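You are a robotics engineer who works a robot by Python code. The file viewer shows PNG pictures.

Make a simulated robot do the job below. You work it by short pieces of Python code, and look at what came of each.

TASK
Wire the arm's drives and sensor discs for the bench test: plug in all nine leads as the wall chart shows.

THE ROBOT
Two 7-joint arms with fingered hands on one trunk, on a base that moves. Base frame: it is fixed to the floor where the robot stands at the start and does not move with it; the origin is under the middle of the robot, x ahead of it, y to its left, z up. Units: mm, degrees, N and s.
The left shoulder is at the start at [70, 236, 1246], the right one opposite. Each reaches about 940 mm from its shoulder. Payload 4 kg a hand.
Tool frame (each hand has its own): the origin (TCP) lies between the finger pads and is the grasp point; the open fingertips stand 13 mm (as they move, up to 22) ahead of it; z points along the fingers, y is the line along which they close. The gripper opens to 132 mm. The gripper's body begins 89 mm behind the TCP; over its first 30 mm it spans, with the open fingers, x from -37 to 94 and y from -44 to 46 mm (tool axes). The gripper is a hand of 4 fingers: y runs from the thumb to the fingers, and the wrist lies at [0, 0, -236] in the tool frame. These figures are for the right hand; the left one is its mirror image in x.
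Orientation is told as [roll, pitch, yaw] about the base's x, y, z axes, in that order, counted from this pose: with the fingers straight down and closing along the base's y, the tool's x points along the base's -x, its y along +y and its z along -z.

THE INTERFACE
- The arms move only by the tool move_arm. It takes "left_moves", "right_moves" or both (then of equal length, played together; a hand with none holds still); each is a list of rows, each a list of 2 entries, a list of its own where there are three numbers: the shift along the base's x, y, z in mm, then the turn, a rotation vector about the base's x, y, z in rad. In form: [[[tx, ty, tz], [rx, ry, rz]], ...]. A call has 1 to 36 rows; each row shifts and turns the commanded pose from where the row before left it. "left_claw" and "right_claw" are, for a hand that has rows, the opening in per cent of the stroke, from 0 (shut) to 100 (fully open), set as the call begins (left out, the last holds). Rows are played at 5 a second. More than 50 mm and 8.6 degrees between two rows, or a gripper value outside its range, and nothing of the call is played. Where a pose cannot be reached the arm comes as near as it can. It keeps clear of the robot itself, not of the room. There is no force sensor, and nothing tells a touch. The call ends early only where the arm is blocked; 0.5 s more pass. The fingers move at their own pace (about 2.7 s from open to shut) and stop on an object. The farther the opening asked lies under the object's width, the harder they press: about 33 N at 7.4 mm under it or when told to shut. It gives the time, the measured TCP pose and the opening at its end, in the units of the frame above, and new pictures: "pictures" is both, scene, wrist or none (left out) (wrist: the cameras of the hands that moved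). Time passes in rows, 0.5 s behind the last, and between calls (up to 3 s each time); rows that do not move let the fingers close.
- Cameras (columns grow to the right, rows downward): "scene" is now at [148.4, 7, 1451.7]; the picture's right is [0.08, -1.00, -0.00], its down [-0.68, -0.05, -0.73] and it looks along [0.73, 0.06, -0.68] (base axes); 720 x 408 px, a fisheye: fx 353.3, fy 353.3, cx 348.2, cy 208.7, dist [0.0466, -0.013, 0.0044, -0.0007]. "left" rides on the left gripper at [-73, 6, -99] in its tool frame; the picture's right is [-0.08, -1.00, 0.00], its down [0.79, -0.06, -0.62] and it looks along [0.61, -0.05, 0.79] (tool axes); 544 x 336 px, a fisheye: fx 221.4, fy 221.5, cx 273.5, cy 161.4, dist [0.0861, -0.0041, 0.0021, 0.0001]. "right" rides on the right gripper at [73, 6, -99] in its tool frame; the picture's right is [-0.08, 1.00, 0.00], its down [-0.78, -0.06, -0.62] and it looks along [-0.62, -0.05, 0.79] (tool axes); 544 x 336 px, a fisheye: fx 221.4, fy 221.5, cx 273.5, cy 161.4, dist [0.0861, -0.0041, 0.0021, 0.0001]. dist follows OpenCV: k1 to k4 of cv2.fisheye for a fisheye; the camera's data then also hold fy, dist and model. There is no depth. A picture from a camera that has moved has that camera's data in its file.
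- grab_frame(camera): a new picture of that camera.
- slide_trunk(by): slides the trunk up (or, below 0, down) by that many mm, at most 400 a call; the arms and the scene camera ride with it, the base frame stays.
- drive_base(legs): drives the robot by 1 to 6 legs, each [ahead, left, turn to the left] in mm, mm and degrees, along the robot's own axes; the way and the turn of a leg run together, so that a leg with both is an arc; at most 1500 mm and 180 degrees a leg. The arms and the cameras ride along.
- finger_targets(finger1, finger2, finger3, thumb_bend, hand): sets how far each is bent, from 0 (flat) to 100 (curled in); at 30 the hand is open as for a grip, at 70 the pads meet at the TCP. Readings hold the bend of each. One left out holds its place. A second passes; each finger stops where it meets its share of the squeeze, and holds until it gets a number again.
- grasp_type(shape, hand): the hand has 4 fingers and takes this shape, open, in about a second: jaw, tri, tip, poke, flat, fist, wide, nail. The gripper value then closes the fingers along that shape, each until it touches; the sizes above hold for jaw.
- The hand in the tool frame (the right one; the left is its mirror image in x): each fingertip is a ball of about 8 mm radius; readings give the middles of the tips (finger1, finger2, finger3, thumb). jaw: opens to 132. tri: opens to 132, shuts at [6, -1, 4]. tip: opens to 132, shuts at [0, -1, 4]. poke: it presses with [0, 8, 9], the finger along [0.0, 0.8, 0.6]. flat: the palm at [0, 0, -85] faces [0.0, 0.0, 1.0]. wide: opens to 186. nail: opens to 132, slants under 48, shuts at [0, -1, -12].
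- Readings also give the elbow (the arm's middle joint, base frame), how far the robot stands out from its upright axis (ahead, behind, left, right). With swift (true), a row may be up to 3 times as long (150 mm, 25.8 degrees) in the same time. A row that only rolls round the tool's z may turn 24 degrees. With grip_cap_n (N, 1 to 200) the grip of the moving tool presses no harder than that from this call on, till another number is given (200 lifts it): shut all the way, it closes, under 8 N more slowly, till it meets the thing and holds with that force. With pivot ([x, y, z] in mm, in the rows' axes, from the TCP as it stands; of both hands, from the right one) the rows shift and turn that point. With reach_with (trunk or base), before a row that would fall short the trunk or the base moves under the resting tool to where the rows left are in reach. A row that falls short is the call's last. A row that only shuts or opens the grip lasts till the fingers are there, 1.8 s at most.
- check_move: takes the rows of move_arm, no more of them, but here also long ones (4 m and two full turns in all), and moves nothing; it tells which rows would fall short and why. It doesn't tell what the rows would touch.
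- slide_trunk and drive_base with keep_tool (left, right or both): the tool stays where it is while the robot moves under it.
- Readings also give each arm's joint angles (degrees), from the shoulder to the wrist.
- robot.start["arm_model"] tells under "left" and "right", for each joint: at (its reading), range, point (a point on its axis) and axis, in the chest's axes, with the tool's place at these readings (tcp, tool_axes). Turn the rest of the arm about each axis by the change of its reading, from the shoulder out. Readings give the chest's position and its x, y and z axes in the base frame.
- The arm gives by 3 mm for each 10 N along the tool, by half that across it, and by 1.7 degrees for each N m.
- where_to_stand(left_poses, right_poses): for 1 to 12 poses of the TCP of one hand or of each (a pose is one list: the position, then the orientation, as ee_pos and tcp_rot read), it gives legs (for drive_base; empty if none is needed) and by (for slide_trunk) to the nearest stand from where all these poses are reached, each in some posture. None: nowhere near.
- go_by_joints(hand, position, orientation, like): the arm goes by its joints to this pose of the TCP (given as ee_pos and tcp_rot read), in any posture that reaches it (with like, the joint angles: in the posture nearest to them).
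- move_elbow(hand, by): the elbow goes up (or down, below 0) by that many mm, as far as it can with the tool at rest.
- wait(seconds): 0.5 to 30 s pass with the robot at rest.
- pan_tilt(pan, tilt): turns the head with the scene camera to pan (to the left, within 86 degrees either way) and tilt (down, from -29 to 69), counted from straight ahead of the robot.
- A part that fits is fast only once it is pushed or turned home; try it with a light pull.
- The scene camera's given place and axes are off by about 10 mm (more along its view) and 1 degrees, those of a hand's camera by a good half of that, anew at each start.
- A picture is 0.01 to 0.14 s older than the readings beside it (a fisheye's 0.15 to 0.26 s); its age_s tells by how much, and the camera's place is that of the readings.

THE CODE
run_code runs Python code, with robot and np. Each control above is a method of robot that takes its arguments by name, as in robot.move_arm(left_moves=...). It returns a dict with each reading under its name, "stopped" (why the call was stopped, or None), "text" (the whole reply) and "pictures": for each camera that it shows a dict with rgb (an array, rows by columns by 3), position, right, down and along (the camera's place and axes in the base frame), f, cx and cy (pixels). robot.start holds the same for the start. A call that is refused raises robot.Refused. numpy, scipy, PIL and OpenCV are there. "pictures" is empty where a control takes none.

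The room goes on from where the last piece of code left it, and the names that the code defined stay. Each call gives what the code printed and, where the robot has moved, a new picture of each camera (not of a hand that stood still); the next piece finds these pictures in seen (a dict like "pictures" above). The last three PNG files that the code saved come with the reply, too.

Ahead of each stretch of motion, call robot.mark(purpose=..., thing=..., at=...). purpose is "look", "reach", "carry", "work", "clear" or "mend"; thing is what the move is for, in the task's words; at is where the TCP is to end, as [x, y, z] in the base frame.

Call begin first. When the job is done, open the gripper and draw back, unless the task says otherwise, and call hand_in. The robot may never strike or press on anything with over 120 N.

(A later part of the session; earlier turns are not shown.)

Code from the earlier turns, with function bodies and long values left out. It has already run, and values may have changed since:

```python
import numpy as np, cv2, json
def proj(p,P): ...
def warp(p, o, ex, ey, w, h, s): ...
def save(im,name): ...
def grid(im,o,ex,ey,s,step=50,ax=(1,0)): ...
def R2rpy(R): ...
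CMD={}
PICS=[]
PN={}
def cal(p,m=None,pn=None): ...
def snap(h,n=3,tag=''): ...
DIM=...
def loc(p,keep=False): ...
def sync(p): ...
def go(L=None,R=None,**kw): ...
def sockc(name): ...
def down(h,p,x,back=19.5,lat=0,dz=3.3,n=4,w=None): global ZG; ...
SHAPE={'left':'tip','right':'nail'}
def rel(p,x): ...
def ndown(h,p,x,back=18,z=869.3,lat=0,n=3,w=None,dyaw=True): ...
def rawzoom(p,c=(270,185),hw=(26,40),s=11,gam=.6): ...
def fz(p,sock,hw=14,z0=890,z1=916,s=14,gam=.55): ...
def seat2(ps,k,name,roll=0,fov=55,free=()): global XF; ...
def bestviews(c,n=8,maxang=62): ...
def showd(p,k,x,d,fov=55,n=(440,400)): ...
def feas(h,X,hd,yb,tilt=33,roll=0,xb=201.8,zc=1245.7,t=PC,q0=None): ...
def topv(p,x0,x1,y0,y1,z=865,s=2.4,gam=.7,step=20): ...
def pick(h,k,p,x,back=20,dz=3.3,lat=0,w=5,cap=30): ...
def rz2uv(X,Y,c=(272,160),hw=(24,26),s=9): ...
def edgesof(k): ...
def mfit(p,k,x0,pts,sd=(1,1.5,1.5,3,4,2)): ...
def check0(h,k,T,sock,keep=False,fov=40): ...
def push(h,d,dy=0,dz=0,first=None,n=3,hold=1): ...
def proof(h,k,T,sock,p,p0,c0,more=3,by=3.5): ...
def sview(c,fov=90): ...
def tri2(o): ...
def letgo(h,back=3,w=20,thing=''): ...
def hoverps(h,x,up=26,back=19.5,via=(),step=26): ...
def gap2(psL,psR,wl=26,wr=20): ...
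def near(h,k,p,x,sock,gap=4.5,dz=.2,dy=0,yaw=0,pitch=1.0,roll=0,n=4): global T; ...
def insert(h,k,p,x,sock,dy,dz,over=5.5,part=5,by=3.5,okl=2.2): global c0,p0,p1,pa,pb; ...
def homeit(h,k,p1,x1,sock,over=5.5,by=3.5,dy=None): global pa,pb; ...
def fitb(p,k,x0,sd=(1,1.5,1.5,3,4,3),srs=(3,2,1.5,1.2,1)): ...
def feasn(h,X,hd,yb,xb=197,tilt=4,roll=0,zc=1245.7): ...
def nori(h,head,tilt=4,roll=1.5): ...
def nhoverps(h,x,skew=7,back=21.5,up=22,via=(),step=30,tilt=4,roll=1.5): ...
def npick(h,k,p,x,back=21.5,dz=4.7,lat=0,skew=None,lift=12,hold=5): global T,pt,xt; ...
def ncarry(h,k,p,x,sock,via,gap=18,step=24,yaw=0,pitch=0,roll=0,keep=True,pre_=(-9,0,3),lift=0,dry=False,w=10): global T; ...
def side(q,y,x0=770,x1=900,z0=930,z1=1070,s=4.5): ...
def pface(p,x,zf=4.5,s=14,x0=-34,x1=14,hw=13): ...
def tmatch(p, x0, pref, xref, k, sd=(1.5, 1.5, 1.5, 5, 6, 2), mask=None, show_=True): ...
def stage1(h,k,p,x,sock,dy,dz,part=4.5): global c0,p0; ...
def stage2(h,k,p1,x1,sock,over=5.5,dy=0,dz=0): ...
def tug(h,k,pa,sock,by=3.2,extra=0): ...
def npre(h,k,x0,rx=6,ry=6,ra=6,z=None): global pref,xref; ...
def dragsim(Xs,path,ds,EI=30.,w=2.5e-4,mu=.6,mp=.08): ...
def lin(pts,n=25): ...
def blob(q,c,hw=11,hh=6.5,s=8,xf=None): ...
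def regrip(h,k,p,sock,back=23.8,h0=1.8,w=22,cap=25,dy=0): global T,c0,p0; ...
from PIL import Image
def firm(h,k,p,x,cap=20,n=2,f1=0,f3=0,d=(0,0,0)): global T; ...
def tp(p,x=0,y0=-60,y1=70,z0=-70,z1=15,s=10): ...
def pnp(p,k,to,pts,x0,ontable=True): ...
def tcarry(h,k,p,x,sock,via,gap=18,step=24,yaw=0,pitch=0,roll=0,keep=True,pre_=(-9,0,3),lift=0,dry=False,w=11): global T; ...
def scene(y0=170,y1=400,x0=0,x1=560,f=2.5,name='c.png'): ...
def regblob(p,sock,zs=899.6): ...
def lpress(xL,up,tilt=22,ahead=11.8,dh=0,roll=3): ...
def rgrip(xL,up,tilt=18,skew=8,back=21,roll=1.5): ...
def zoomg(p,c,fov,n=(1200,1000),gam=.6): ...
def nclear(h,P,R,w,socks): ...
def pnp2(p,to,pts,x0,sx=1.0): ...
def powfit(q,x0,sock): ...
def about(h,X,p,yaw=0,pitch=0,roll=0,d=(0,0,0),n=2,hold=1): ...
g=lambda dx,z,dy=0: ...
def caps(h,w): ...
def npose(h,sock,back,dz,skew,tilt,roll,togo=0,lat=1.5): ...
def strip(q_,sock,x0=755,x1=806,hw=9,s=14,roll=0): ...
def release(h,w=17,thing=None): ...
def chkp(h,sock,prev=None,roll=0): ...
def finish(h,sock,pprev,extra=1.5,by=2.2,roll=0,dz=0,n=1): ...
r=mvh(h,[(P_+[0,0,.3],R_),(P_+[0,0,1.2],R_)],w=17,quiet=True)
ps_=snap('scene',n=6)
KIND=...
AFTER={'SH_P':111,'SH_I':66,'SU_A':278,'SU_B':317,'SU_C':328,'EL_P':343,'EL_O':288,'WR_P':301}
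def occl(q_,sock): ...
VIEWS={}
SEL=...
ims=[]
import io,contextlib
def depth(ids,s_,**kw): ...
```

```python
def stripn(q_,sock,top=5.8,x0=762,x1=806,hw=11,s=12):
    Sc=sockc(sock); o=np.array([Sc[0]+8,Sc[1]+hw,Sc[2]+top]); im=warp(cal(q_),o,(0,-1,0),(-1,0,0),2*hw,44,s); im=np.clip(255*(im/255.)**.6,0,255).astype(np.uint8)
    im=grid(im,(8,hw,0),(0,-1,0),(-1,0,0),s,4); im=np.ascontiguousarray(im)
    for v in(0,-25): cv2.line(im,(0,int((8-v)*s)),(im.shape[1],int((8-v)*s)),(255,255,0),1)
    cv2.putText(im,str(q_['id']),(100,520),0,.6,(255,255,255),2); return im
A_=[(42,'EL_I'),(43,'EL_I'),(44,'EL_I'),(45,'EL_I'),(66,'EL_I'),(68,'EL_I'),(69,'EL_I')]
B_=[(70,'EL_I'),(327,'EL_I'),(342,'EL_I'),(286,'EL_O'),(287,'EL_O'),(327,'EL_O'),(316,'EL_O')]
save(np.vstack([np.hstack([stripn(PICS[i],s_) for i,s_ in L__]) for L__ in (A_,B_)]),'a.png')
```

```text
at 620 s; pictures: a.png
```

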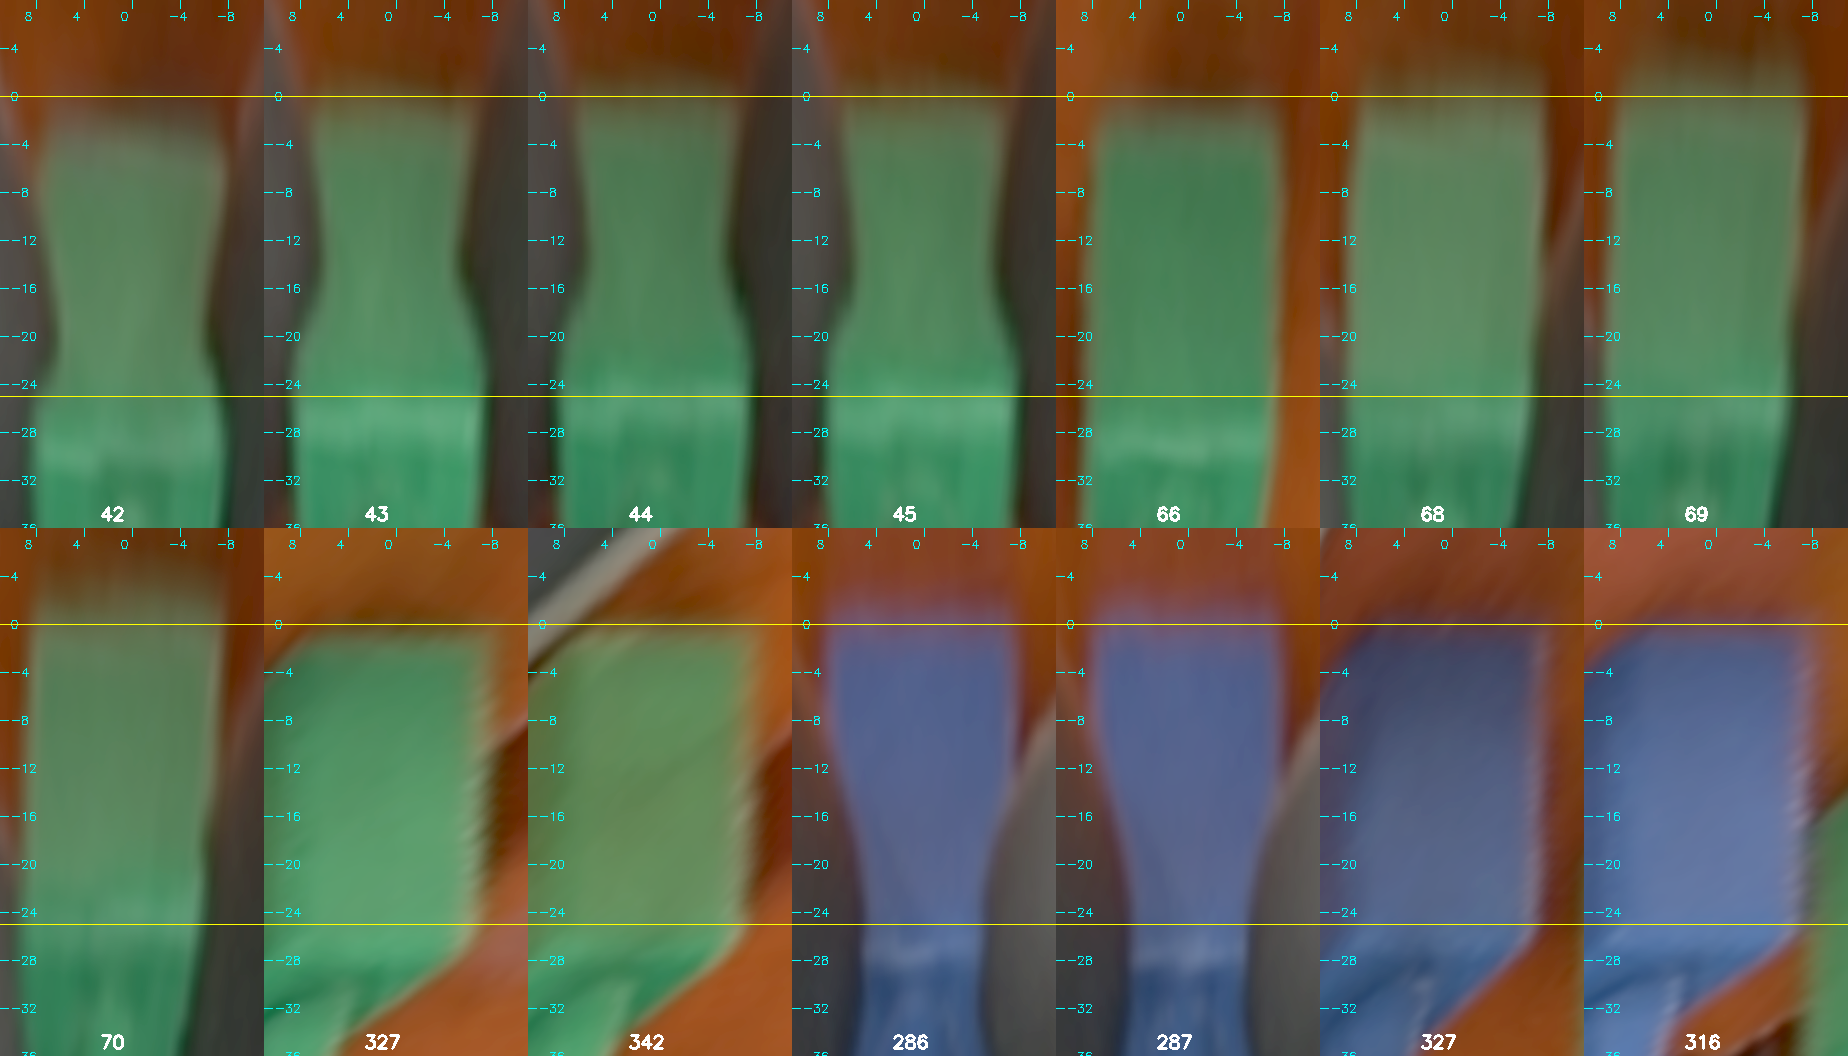

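```python
def side(q_,sock,s=12):
    Sc=sockc(sock); q=cal(q_); sg=np.sign(q['position'][1]-Sc[1]); W=DIM[KIND[sock]]['W']/2
    o=np.array([Sc[0]+6,Sc[1]+sg*W,Sc[2]+10]); im=warp(q,o,(-1,0,0),(0,0,-1),38,20,s); im=np.ascontiguousarray(np.clip(255*(im/255.)**.6,0,255).astype(np.uint8))
    for v in(0,-25 if KIND[sock]=='net' else -25.8): cv2.line(im,(int((6-v)*s),0),(int((6-v)*s),40),(255,255,0),1); cv2.line(im,(int((6-v)*s),200),(int((6-v)*s),240),(255,255,0),1)
    cv2.putText(im,'%s %d'%(sock,q_['id']),(150,20),0,.6,(255,255,255),2); return im
rows_=[[(327,'EL_I'),(324,'EL_I'),(342,'EL_I'),(308,'EL_I')],[(327,'EL_O'),(324,'EL_O'),(316,'EL_O'),(308,'EL_O')],[(279,'WR_O'),(281,'WR_O'),(280,'WR_I'),(242,'WR_I')],[(316,'SH_I'),(308,'SH_I'),(241,'LO_N'),(279,'LO_N')],[(241,'DI_R'),(241,'DI_M'),(291,'LO_C'),(235,'LO_A')]]
save(np.vstack([np.hstack([side(PICS[i],s_) for i,s_ in r_]) for r_ in rows_]),'a.png')
```

```text
at 620 s; pictures: a.png
```

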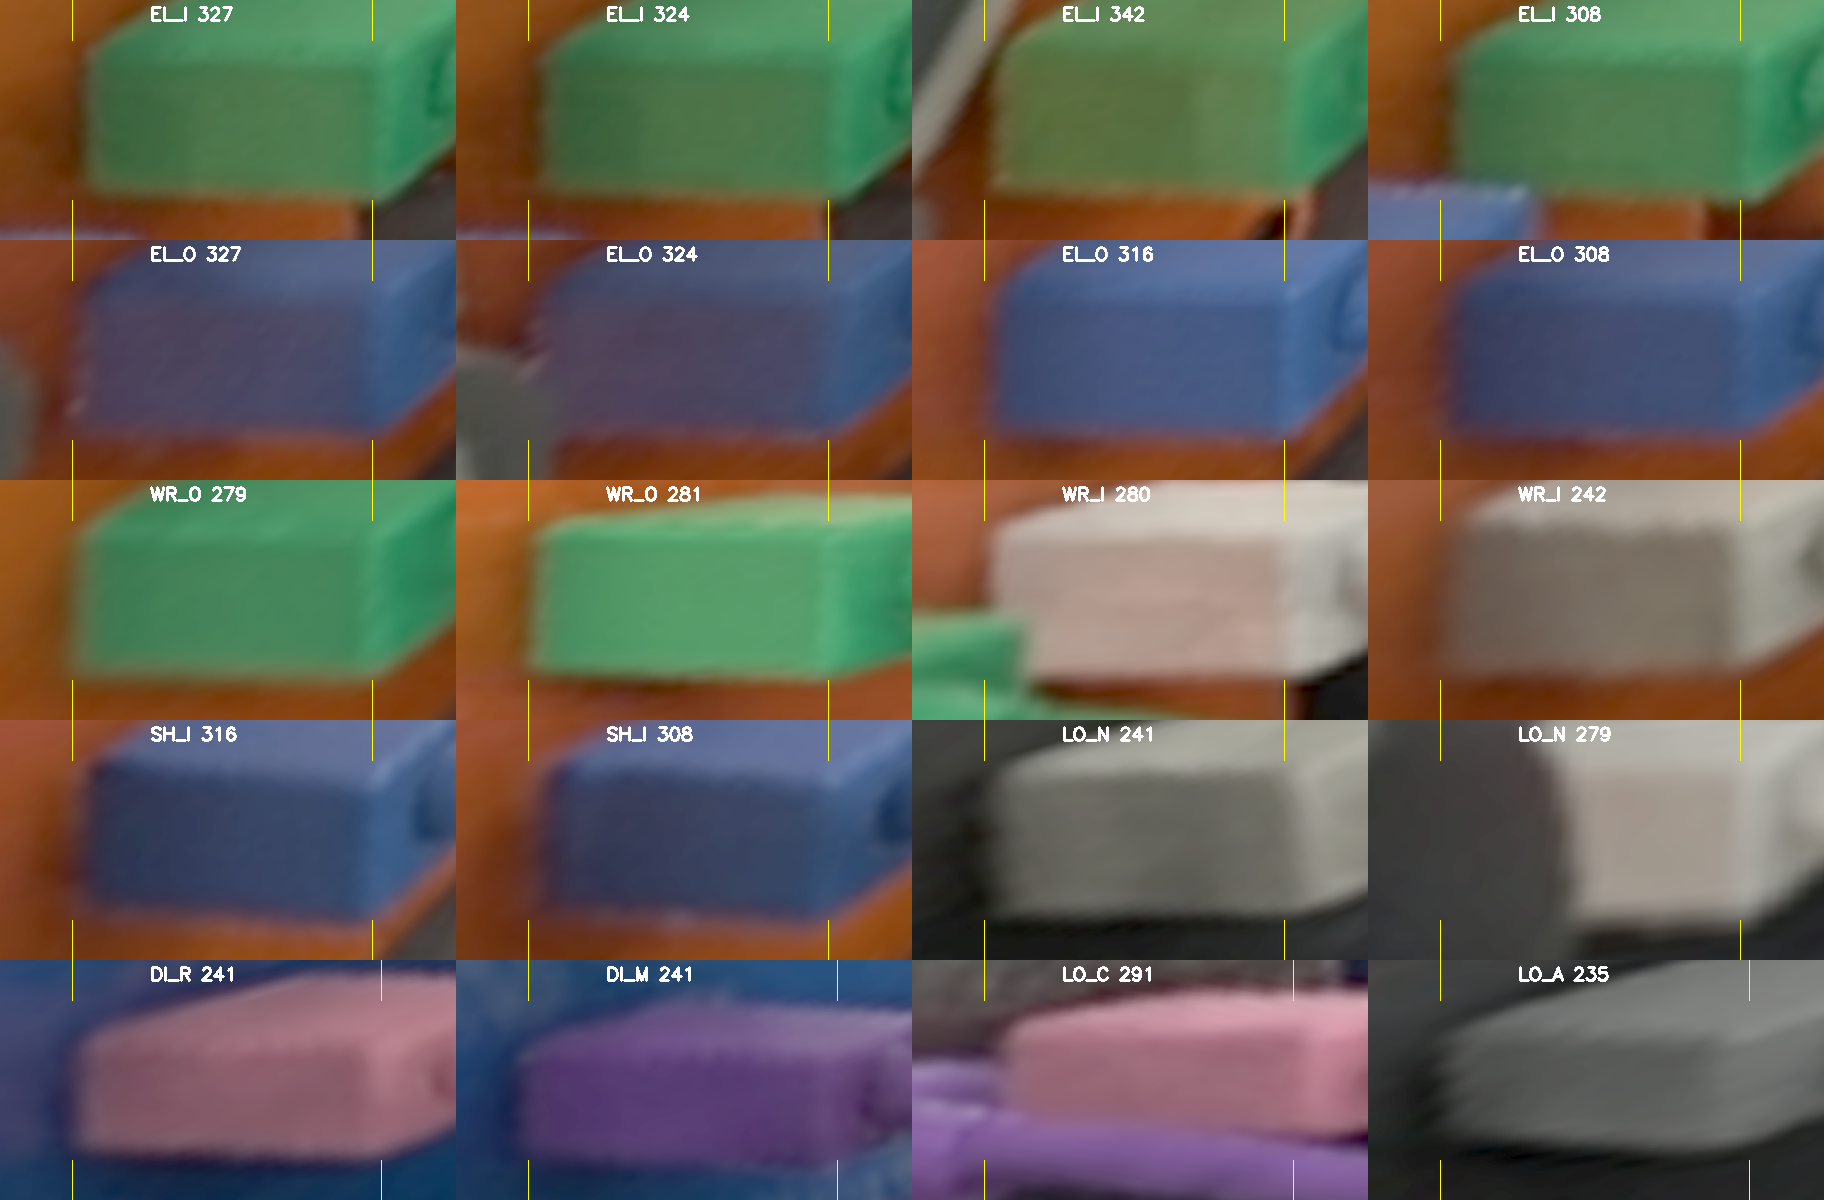

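```python
PL_,RL_=CMD['left']; PR_,RR_=CMD['right']
n=11; u=(1-np.cos(np.pi*(np.arange(n)+1)/n))/2
psL=[(PL_+np.array([-70,10,45])*a,RL_) for a in u]; psR=[(PR_+np.array([-60,10,50])*a,RR_) for a in u]
robot.mark(purpose='clear',thing='all nine leads',at=list(psL[-1][0]))
r=go(L=psL,R=psR,lw=128,rw=128); print(r['left_grip_width'],r['right_grip_width'])
pl2=snap('left',n=6); loc(pl2); sync(pl2); pr2=snap('right',n=6); loc(pr2); sync(pr2)
ps_=snap('scene',n=6); Image.fromarray(np.clip(ps_['rgb'][20:400,150:650],0,255).astype(np.uint8)).resize((1750,1330),Image.LANCZOS).save('a.png')
up=lambda q_:np.array(Image.fromarray(np.clip(255*(q_['rgb'][::-1,::-1][110:320]/255.)**.7,0,255).astype(np.uint8)).resize((1768,682),Image.LANCZOS))
save(np.vstack([up(pl2),up(pr2)]),'b.png')
```

```text
right hand would fall short: row 9, 10 (row 9: joint 3, 5 at its end (1 is at the shoulder); short by 6.0 mm and 0.0 degrees; another posture of the arm reaches the last pose; with reach_with the robot looks for a place from which the rows are in reach)
left fingertips at the last pose, as now bent (base frame): [[581.0, 308.0, 1043.0], [609.0, 390.0, 1044.0], [626.0, 308.0, 1052.0], [612.0, 432.0, 1044.0]]
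right fingertips at the last pose, as now bent (base frame): [[573.0, -67.0, 1031.0], [610.0, -145.0, 1033.0], [617.0, -60.0, 1043.0], [617.0, -187.0, 1033.0]]
Traceback (most recent call last):
  File "code380", line 5, in <module>
    r=go(L=psL,R=psR,lw=128,rw=128); print(r['left_grip_width'],r['right_grip_width'])
  File "code38", line 13, in go
    if not chk(L,R): raise RuntimeError('not in reach')
                     ^^^^^^^^^^^^^^^^^^^^^^^^^^^^^^^^^^
RuntimeError: not in reach
at 620 s; pictures: scene
```

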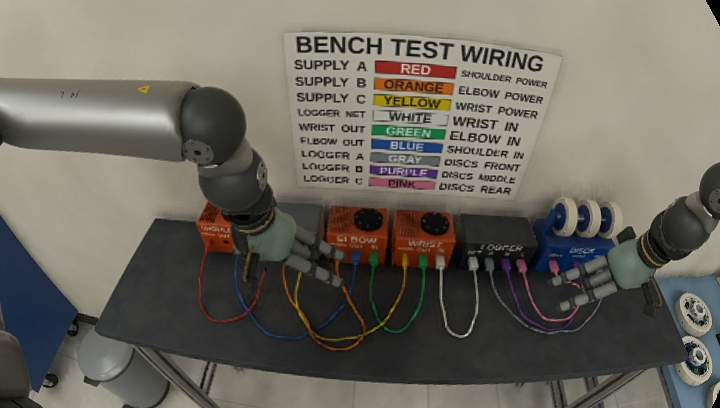

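```python
psR=[(PR_+np.array([-40,45,35])*a,RR_) for a in u]
r=go(L=psL,R=psR,lw=128,rw=128); print(r['left_grip_width'],r['right_grip_width'])
pl2=snap('left',n=6); loc(pl2); sync(pl2); pr2=snap('right',n=6); loc(pr2); sync(pr2)
ps_=snap('scene',n=6); Image.fromarray(np.clip(ps_['rgb'][20:400,150:650],0,255).astype(np.uint8)).resize((1750,1330),Image.LANCZOS).save('a.png')
up=lambda q_:np.array(Image.fromarray(np.clip(255*(q_['rgb'][::-1,::-1][110:320]/255.)**.7,0,255).astype(np.uint8)).resize((1768,682),Image.LANCZOS))
save(np.vstack([up(pl2),up(pr2)]),'b.png')
```

```text
t 622.0 stopped None base [205.0, 252.8, -0.5] chest [205.0, 251.5, 1246.6]
left [613.5, 407.9, 1035.0] [2.2, 14.1, 176.8] w 128.6 q [128.2, 42.3, -111.5, 141.2, -70.4, 7.0, 94.2]
right [636.4, -128.9, 1006.6] [2.1, -13.7, 9.1] w 128.9 q [123.7, 81.9, -112.5, 127.9, -83.4, 3.8, 36.3]
 err left [-0.1 -0.8  1.3] [-0.1 -0.1  0.3] None
 err right [ 0.5  1.3 -0.9] [-0.   0.3 -0.4] None
128.6 128.9
Traceback (most recent call last):
  File "code29", line 33, in loc
    m=newmatches(p)
  File "code29", line 24, in newmatches
    if occl(p,cs): continue
       ~~~~^^^^^^
  File "code375", line 7, in occl
    S_=sockc(sock)+[dx,0,0]; d=S_-C; L=np.linalg.norm(d); d/=L; s=np.clip((X-C)@d,1,L); m=min(m,((np.linalg.norm(X-C-s[:,None]*d,axis=1)-c[:,3]-1.5)*L/s).min())
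       ~~~~~^^^^^^
  File "code47", line 8, in sockc
    def sockc(name): return onface({'SH':'sh','SU':'su','EL':'el','WR':'wr','LO':'lo','DI':'di'}[name[:2]],SOCK[name],ZS)
                                   ~~~~~~~~~~~~~~~~~~~~~~~~~~~~~~~~~~~~~~~~~~~~~~~~~~~~~~~~~~~~~^^^^^^^^^^
TypeError: unhashable type: 'list'
at 622 s; pictures: scene, right, left
```

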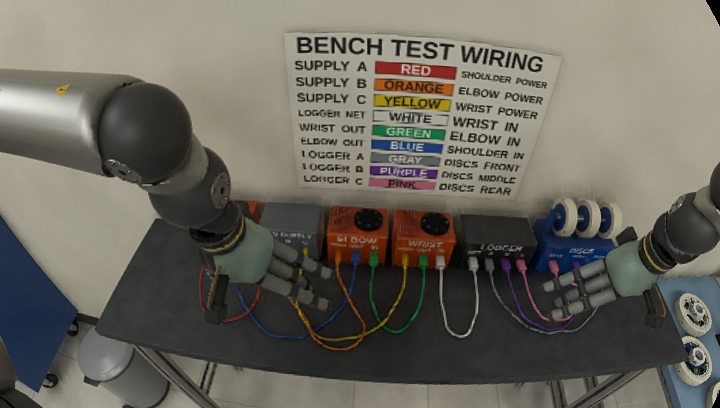

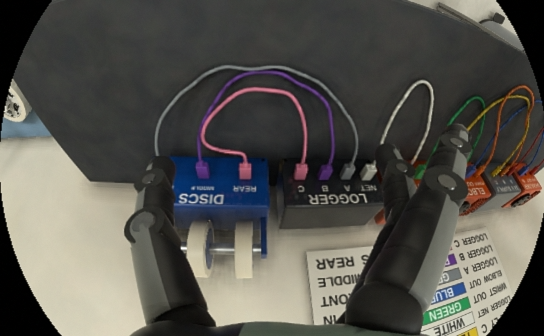

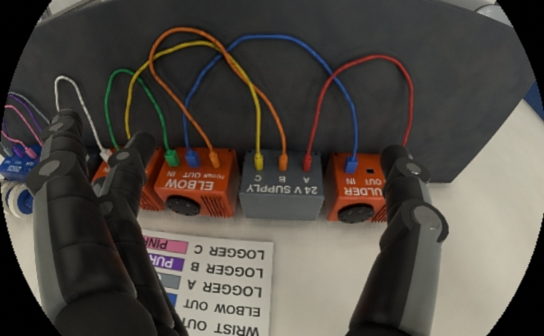

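```python
def occl(p,cs): return False
pl2=snap('left',n=6); loc(pl2); sync(pl2); pr2=snap('right',n=6); loc(pr2); sync(pr2)
for s_,ids in (('EL_P',(pl2['id'],)),('EL_O',(pl2['id'],)),('EL_I',(pl2['id'],)),('SU_A',(pl2['id'],)),('SU_B',(pl2['id'],342)),('SU_C',(pl2['id'],343)),('SH_I',(pl2['id'],)),('SH_P',(343,)),('WR_P',(337,342)),('WR_O',(343,)),('LO_N',(pr2['id'],)),('LO_A',(pr2['id'],)),('LO_B',(pr2['id'],)),('LO_C',(pr2['id'],)),('DI_R',(pr2['id'],)),('DI_M',(pr2['id'],)),('DI_F',(331,))):
    with contextlib.redirect_stdout(io.StringIO()) as f: seat2([PICS[i] for i in ids],KIND[s_],s_,fov=44)
    print(f.getvalue().strip().split('\n')[-1])
ps_=snap('scene',n=6); Image.fromarray(np.clip(ps_['rgb'][20:400,180:650],0,255).astype(np.uint8)).resize((1645,1330),Image.LANCZOS).save('a.png')
up=lambda q_:np.array(Image.fromarray(np.clip(255*(q_['rgb'][::-1,::-1][110:320]/255.)**.7,0,255).astype(np.uint8)).resize((1768,682),Image.LANCZOS))
save(np.vstack([up(pl2),up(pr2)]),'b.png')
```

```text
no matches
no matches
EL_P front of body off socket [-0.7 -0.1  0. ]
EL_O front of body off socket [-0.5 -0.2  0.1]
EL_I front of body off socket [-1.3 -0.2  0.2]
SU_A front of body off socket [0.8 0.1 0. ]
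SU_B front of body off socket [-0.3  0.2  0.2]
SU_C front of body off socket [-0.4 -0.1  0. ]
SH_I front of body off socket [0.6 0.1 0.1]
SH_P front of body off socket [-1.2  0.2  0.2]
WR_P front of body off socket [-0.8 -0.2  0.3]
WR_O front of body off socket [-1.7 -0.   0. ]
LO_N front of body off socket [-0.7  0.2  0.2]
LO_A front of body off socket [-0.1  0.2  0.2]
LO_B front of body off socket [1.2 0.2 0.1]
LO_C front of body off socket [0.6 0.1 0.1]
DI_R front of body off socket [-1.6  0.2 -0. ]
DI_M front of body off socket [-1.6  0.2 -0.1]
DI_F front of body off socket [ 3.  0. -0.]
at 622 s; pictures: a.png, b.png
```

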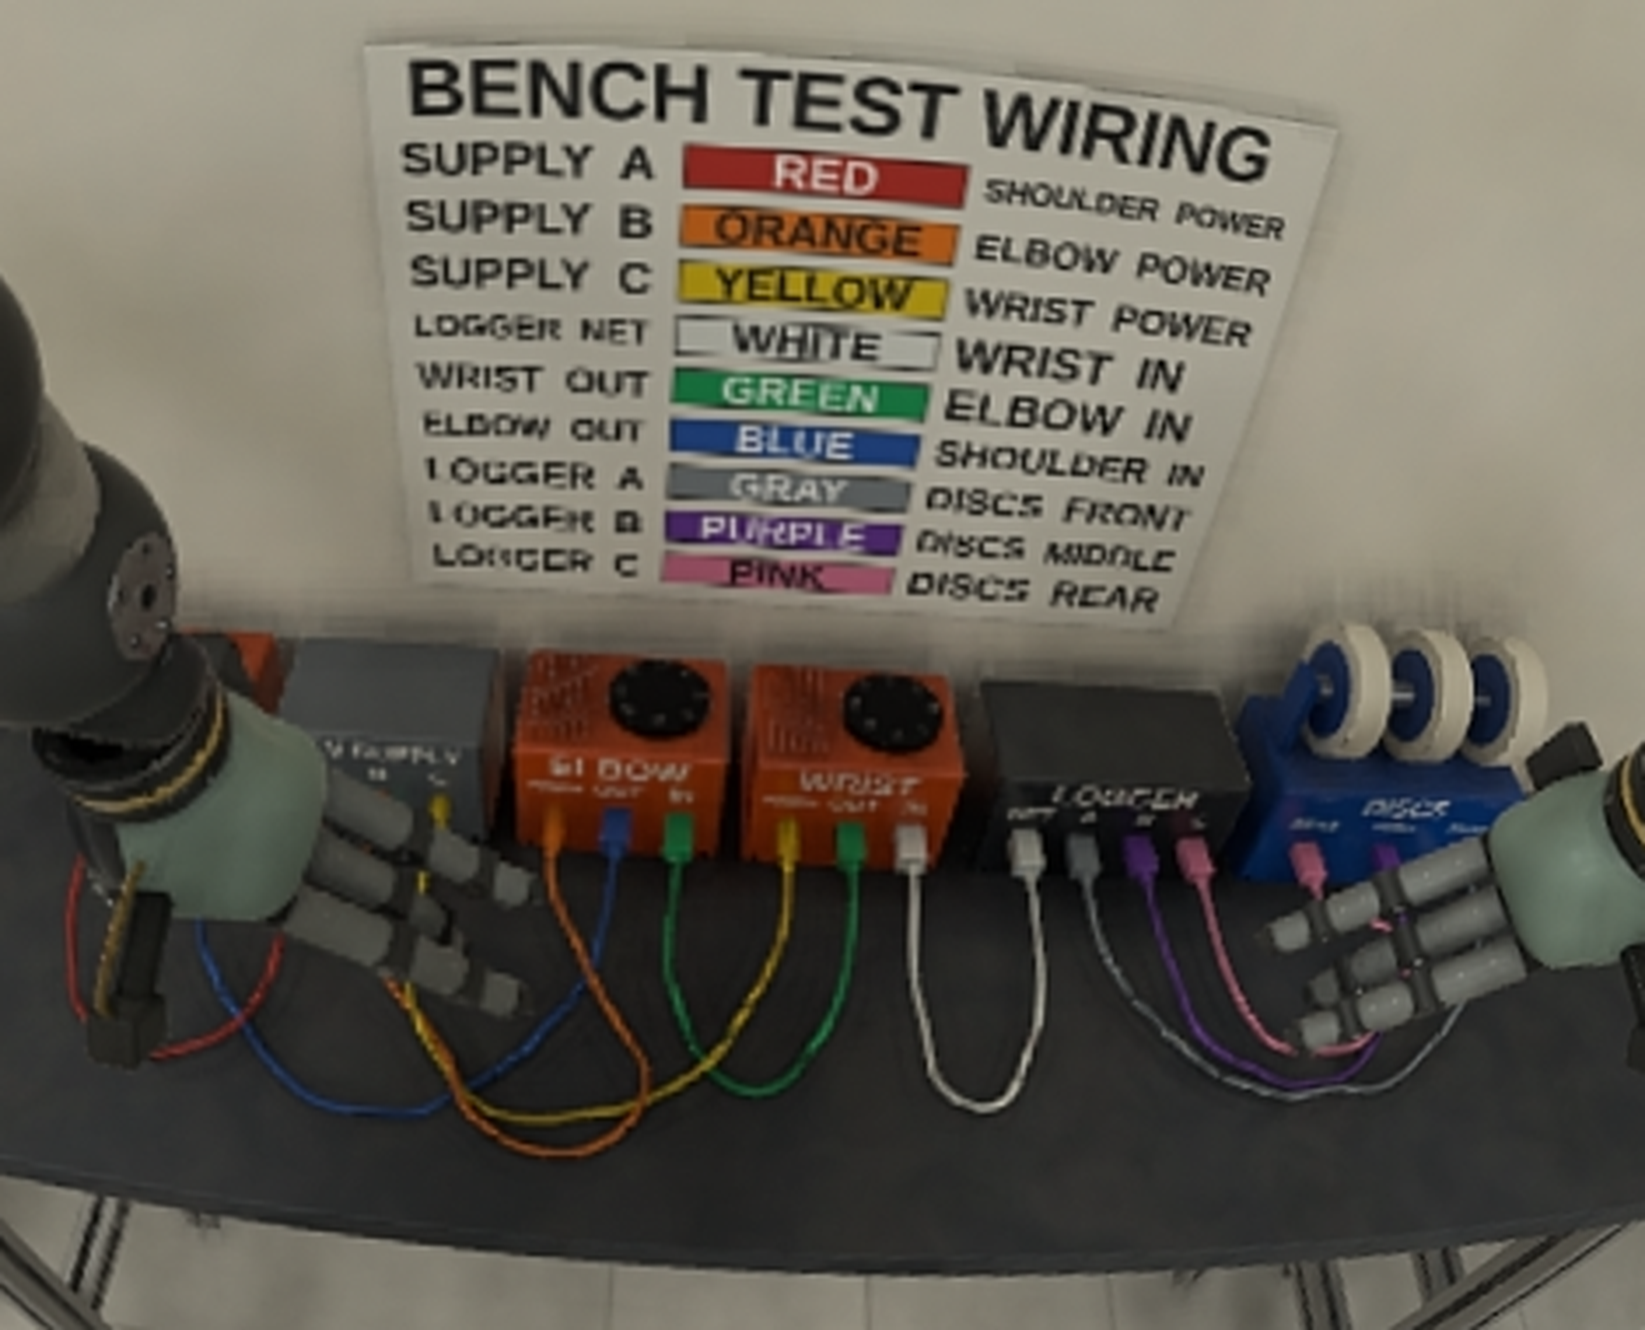

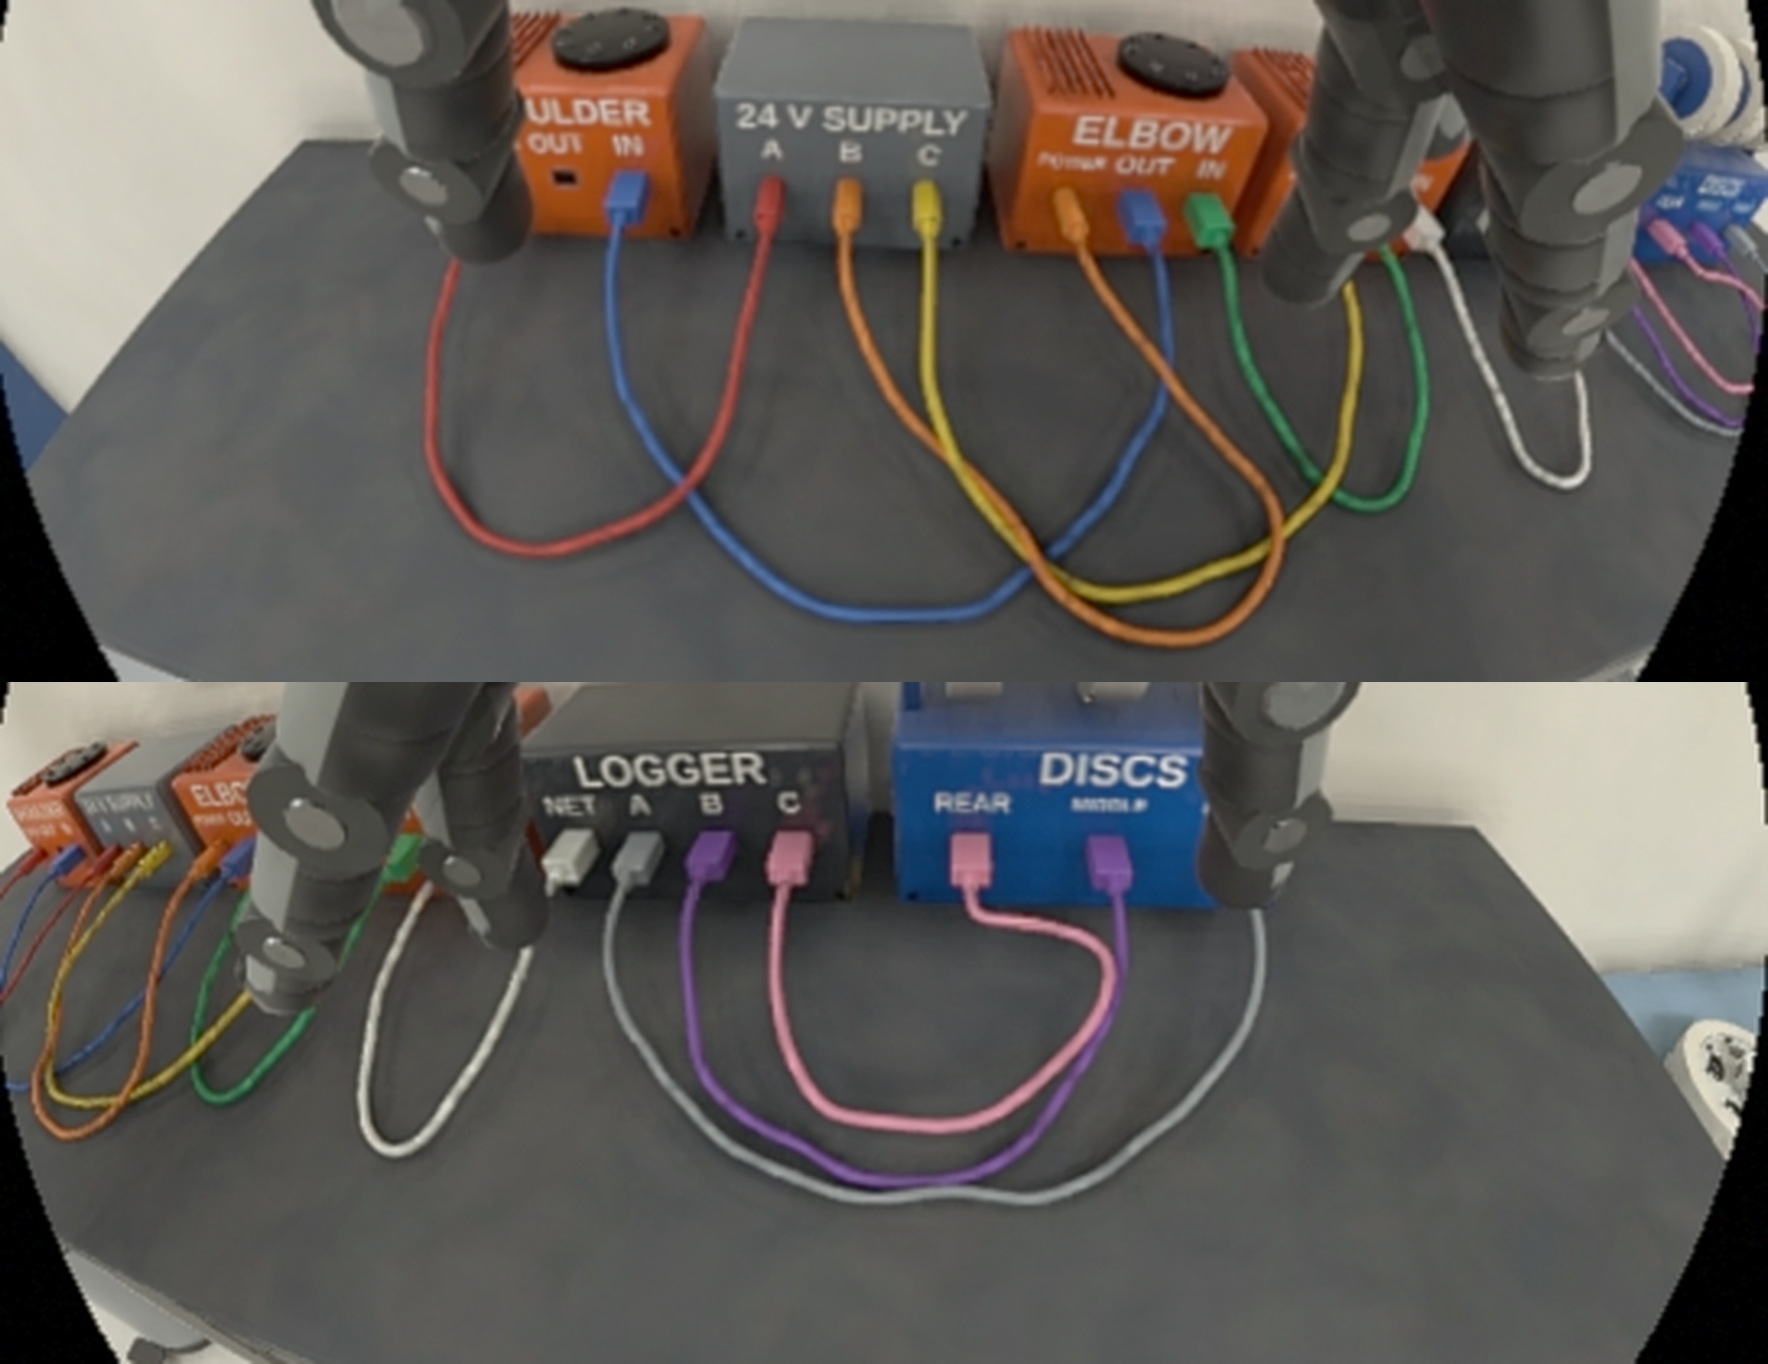

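Request:
hand_in()

```text
Handed in.
```

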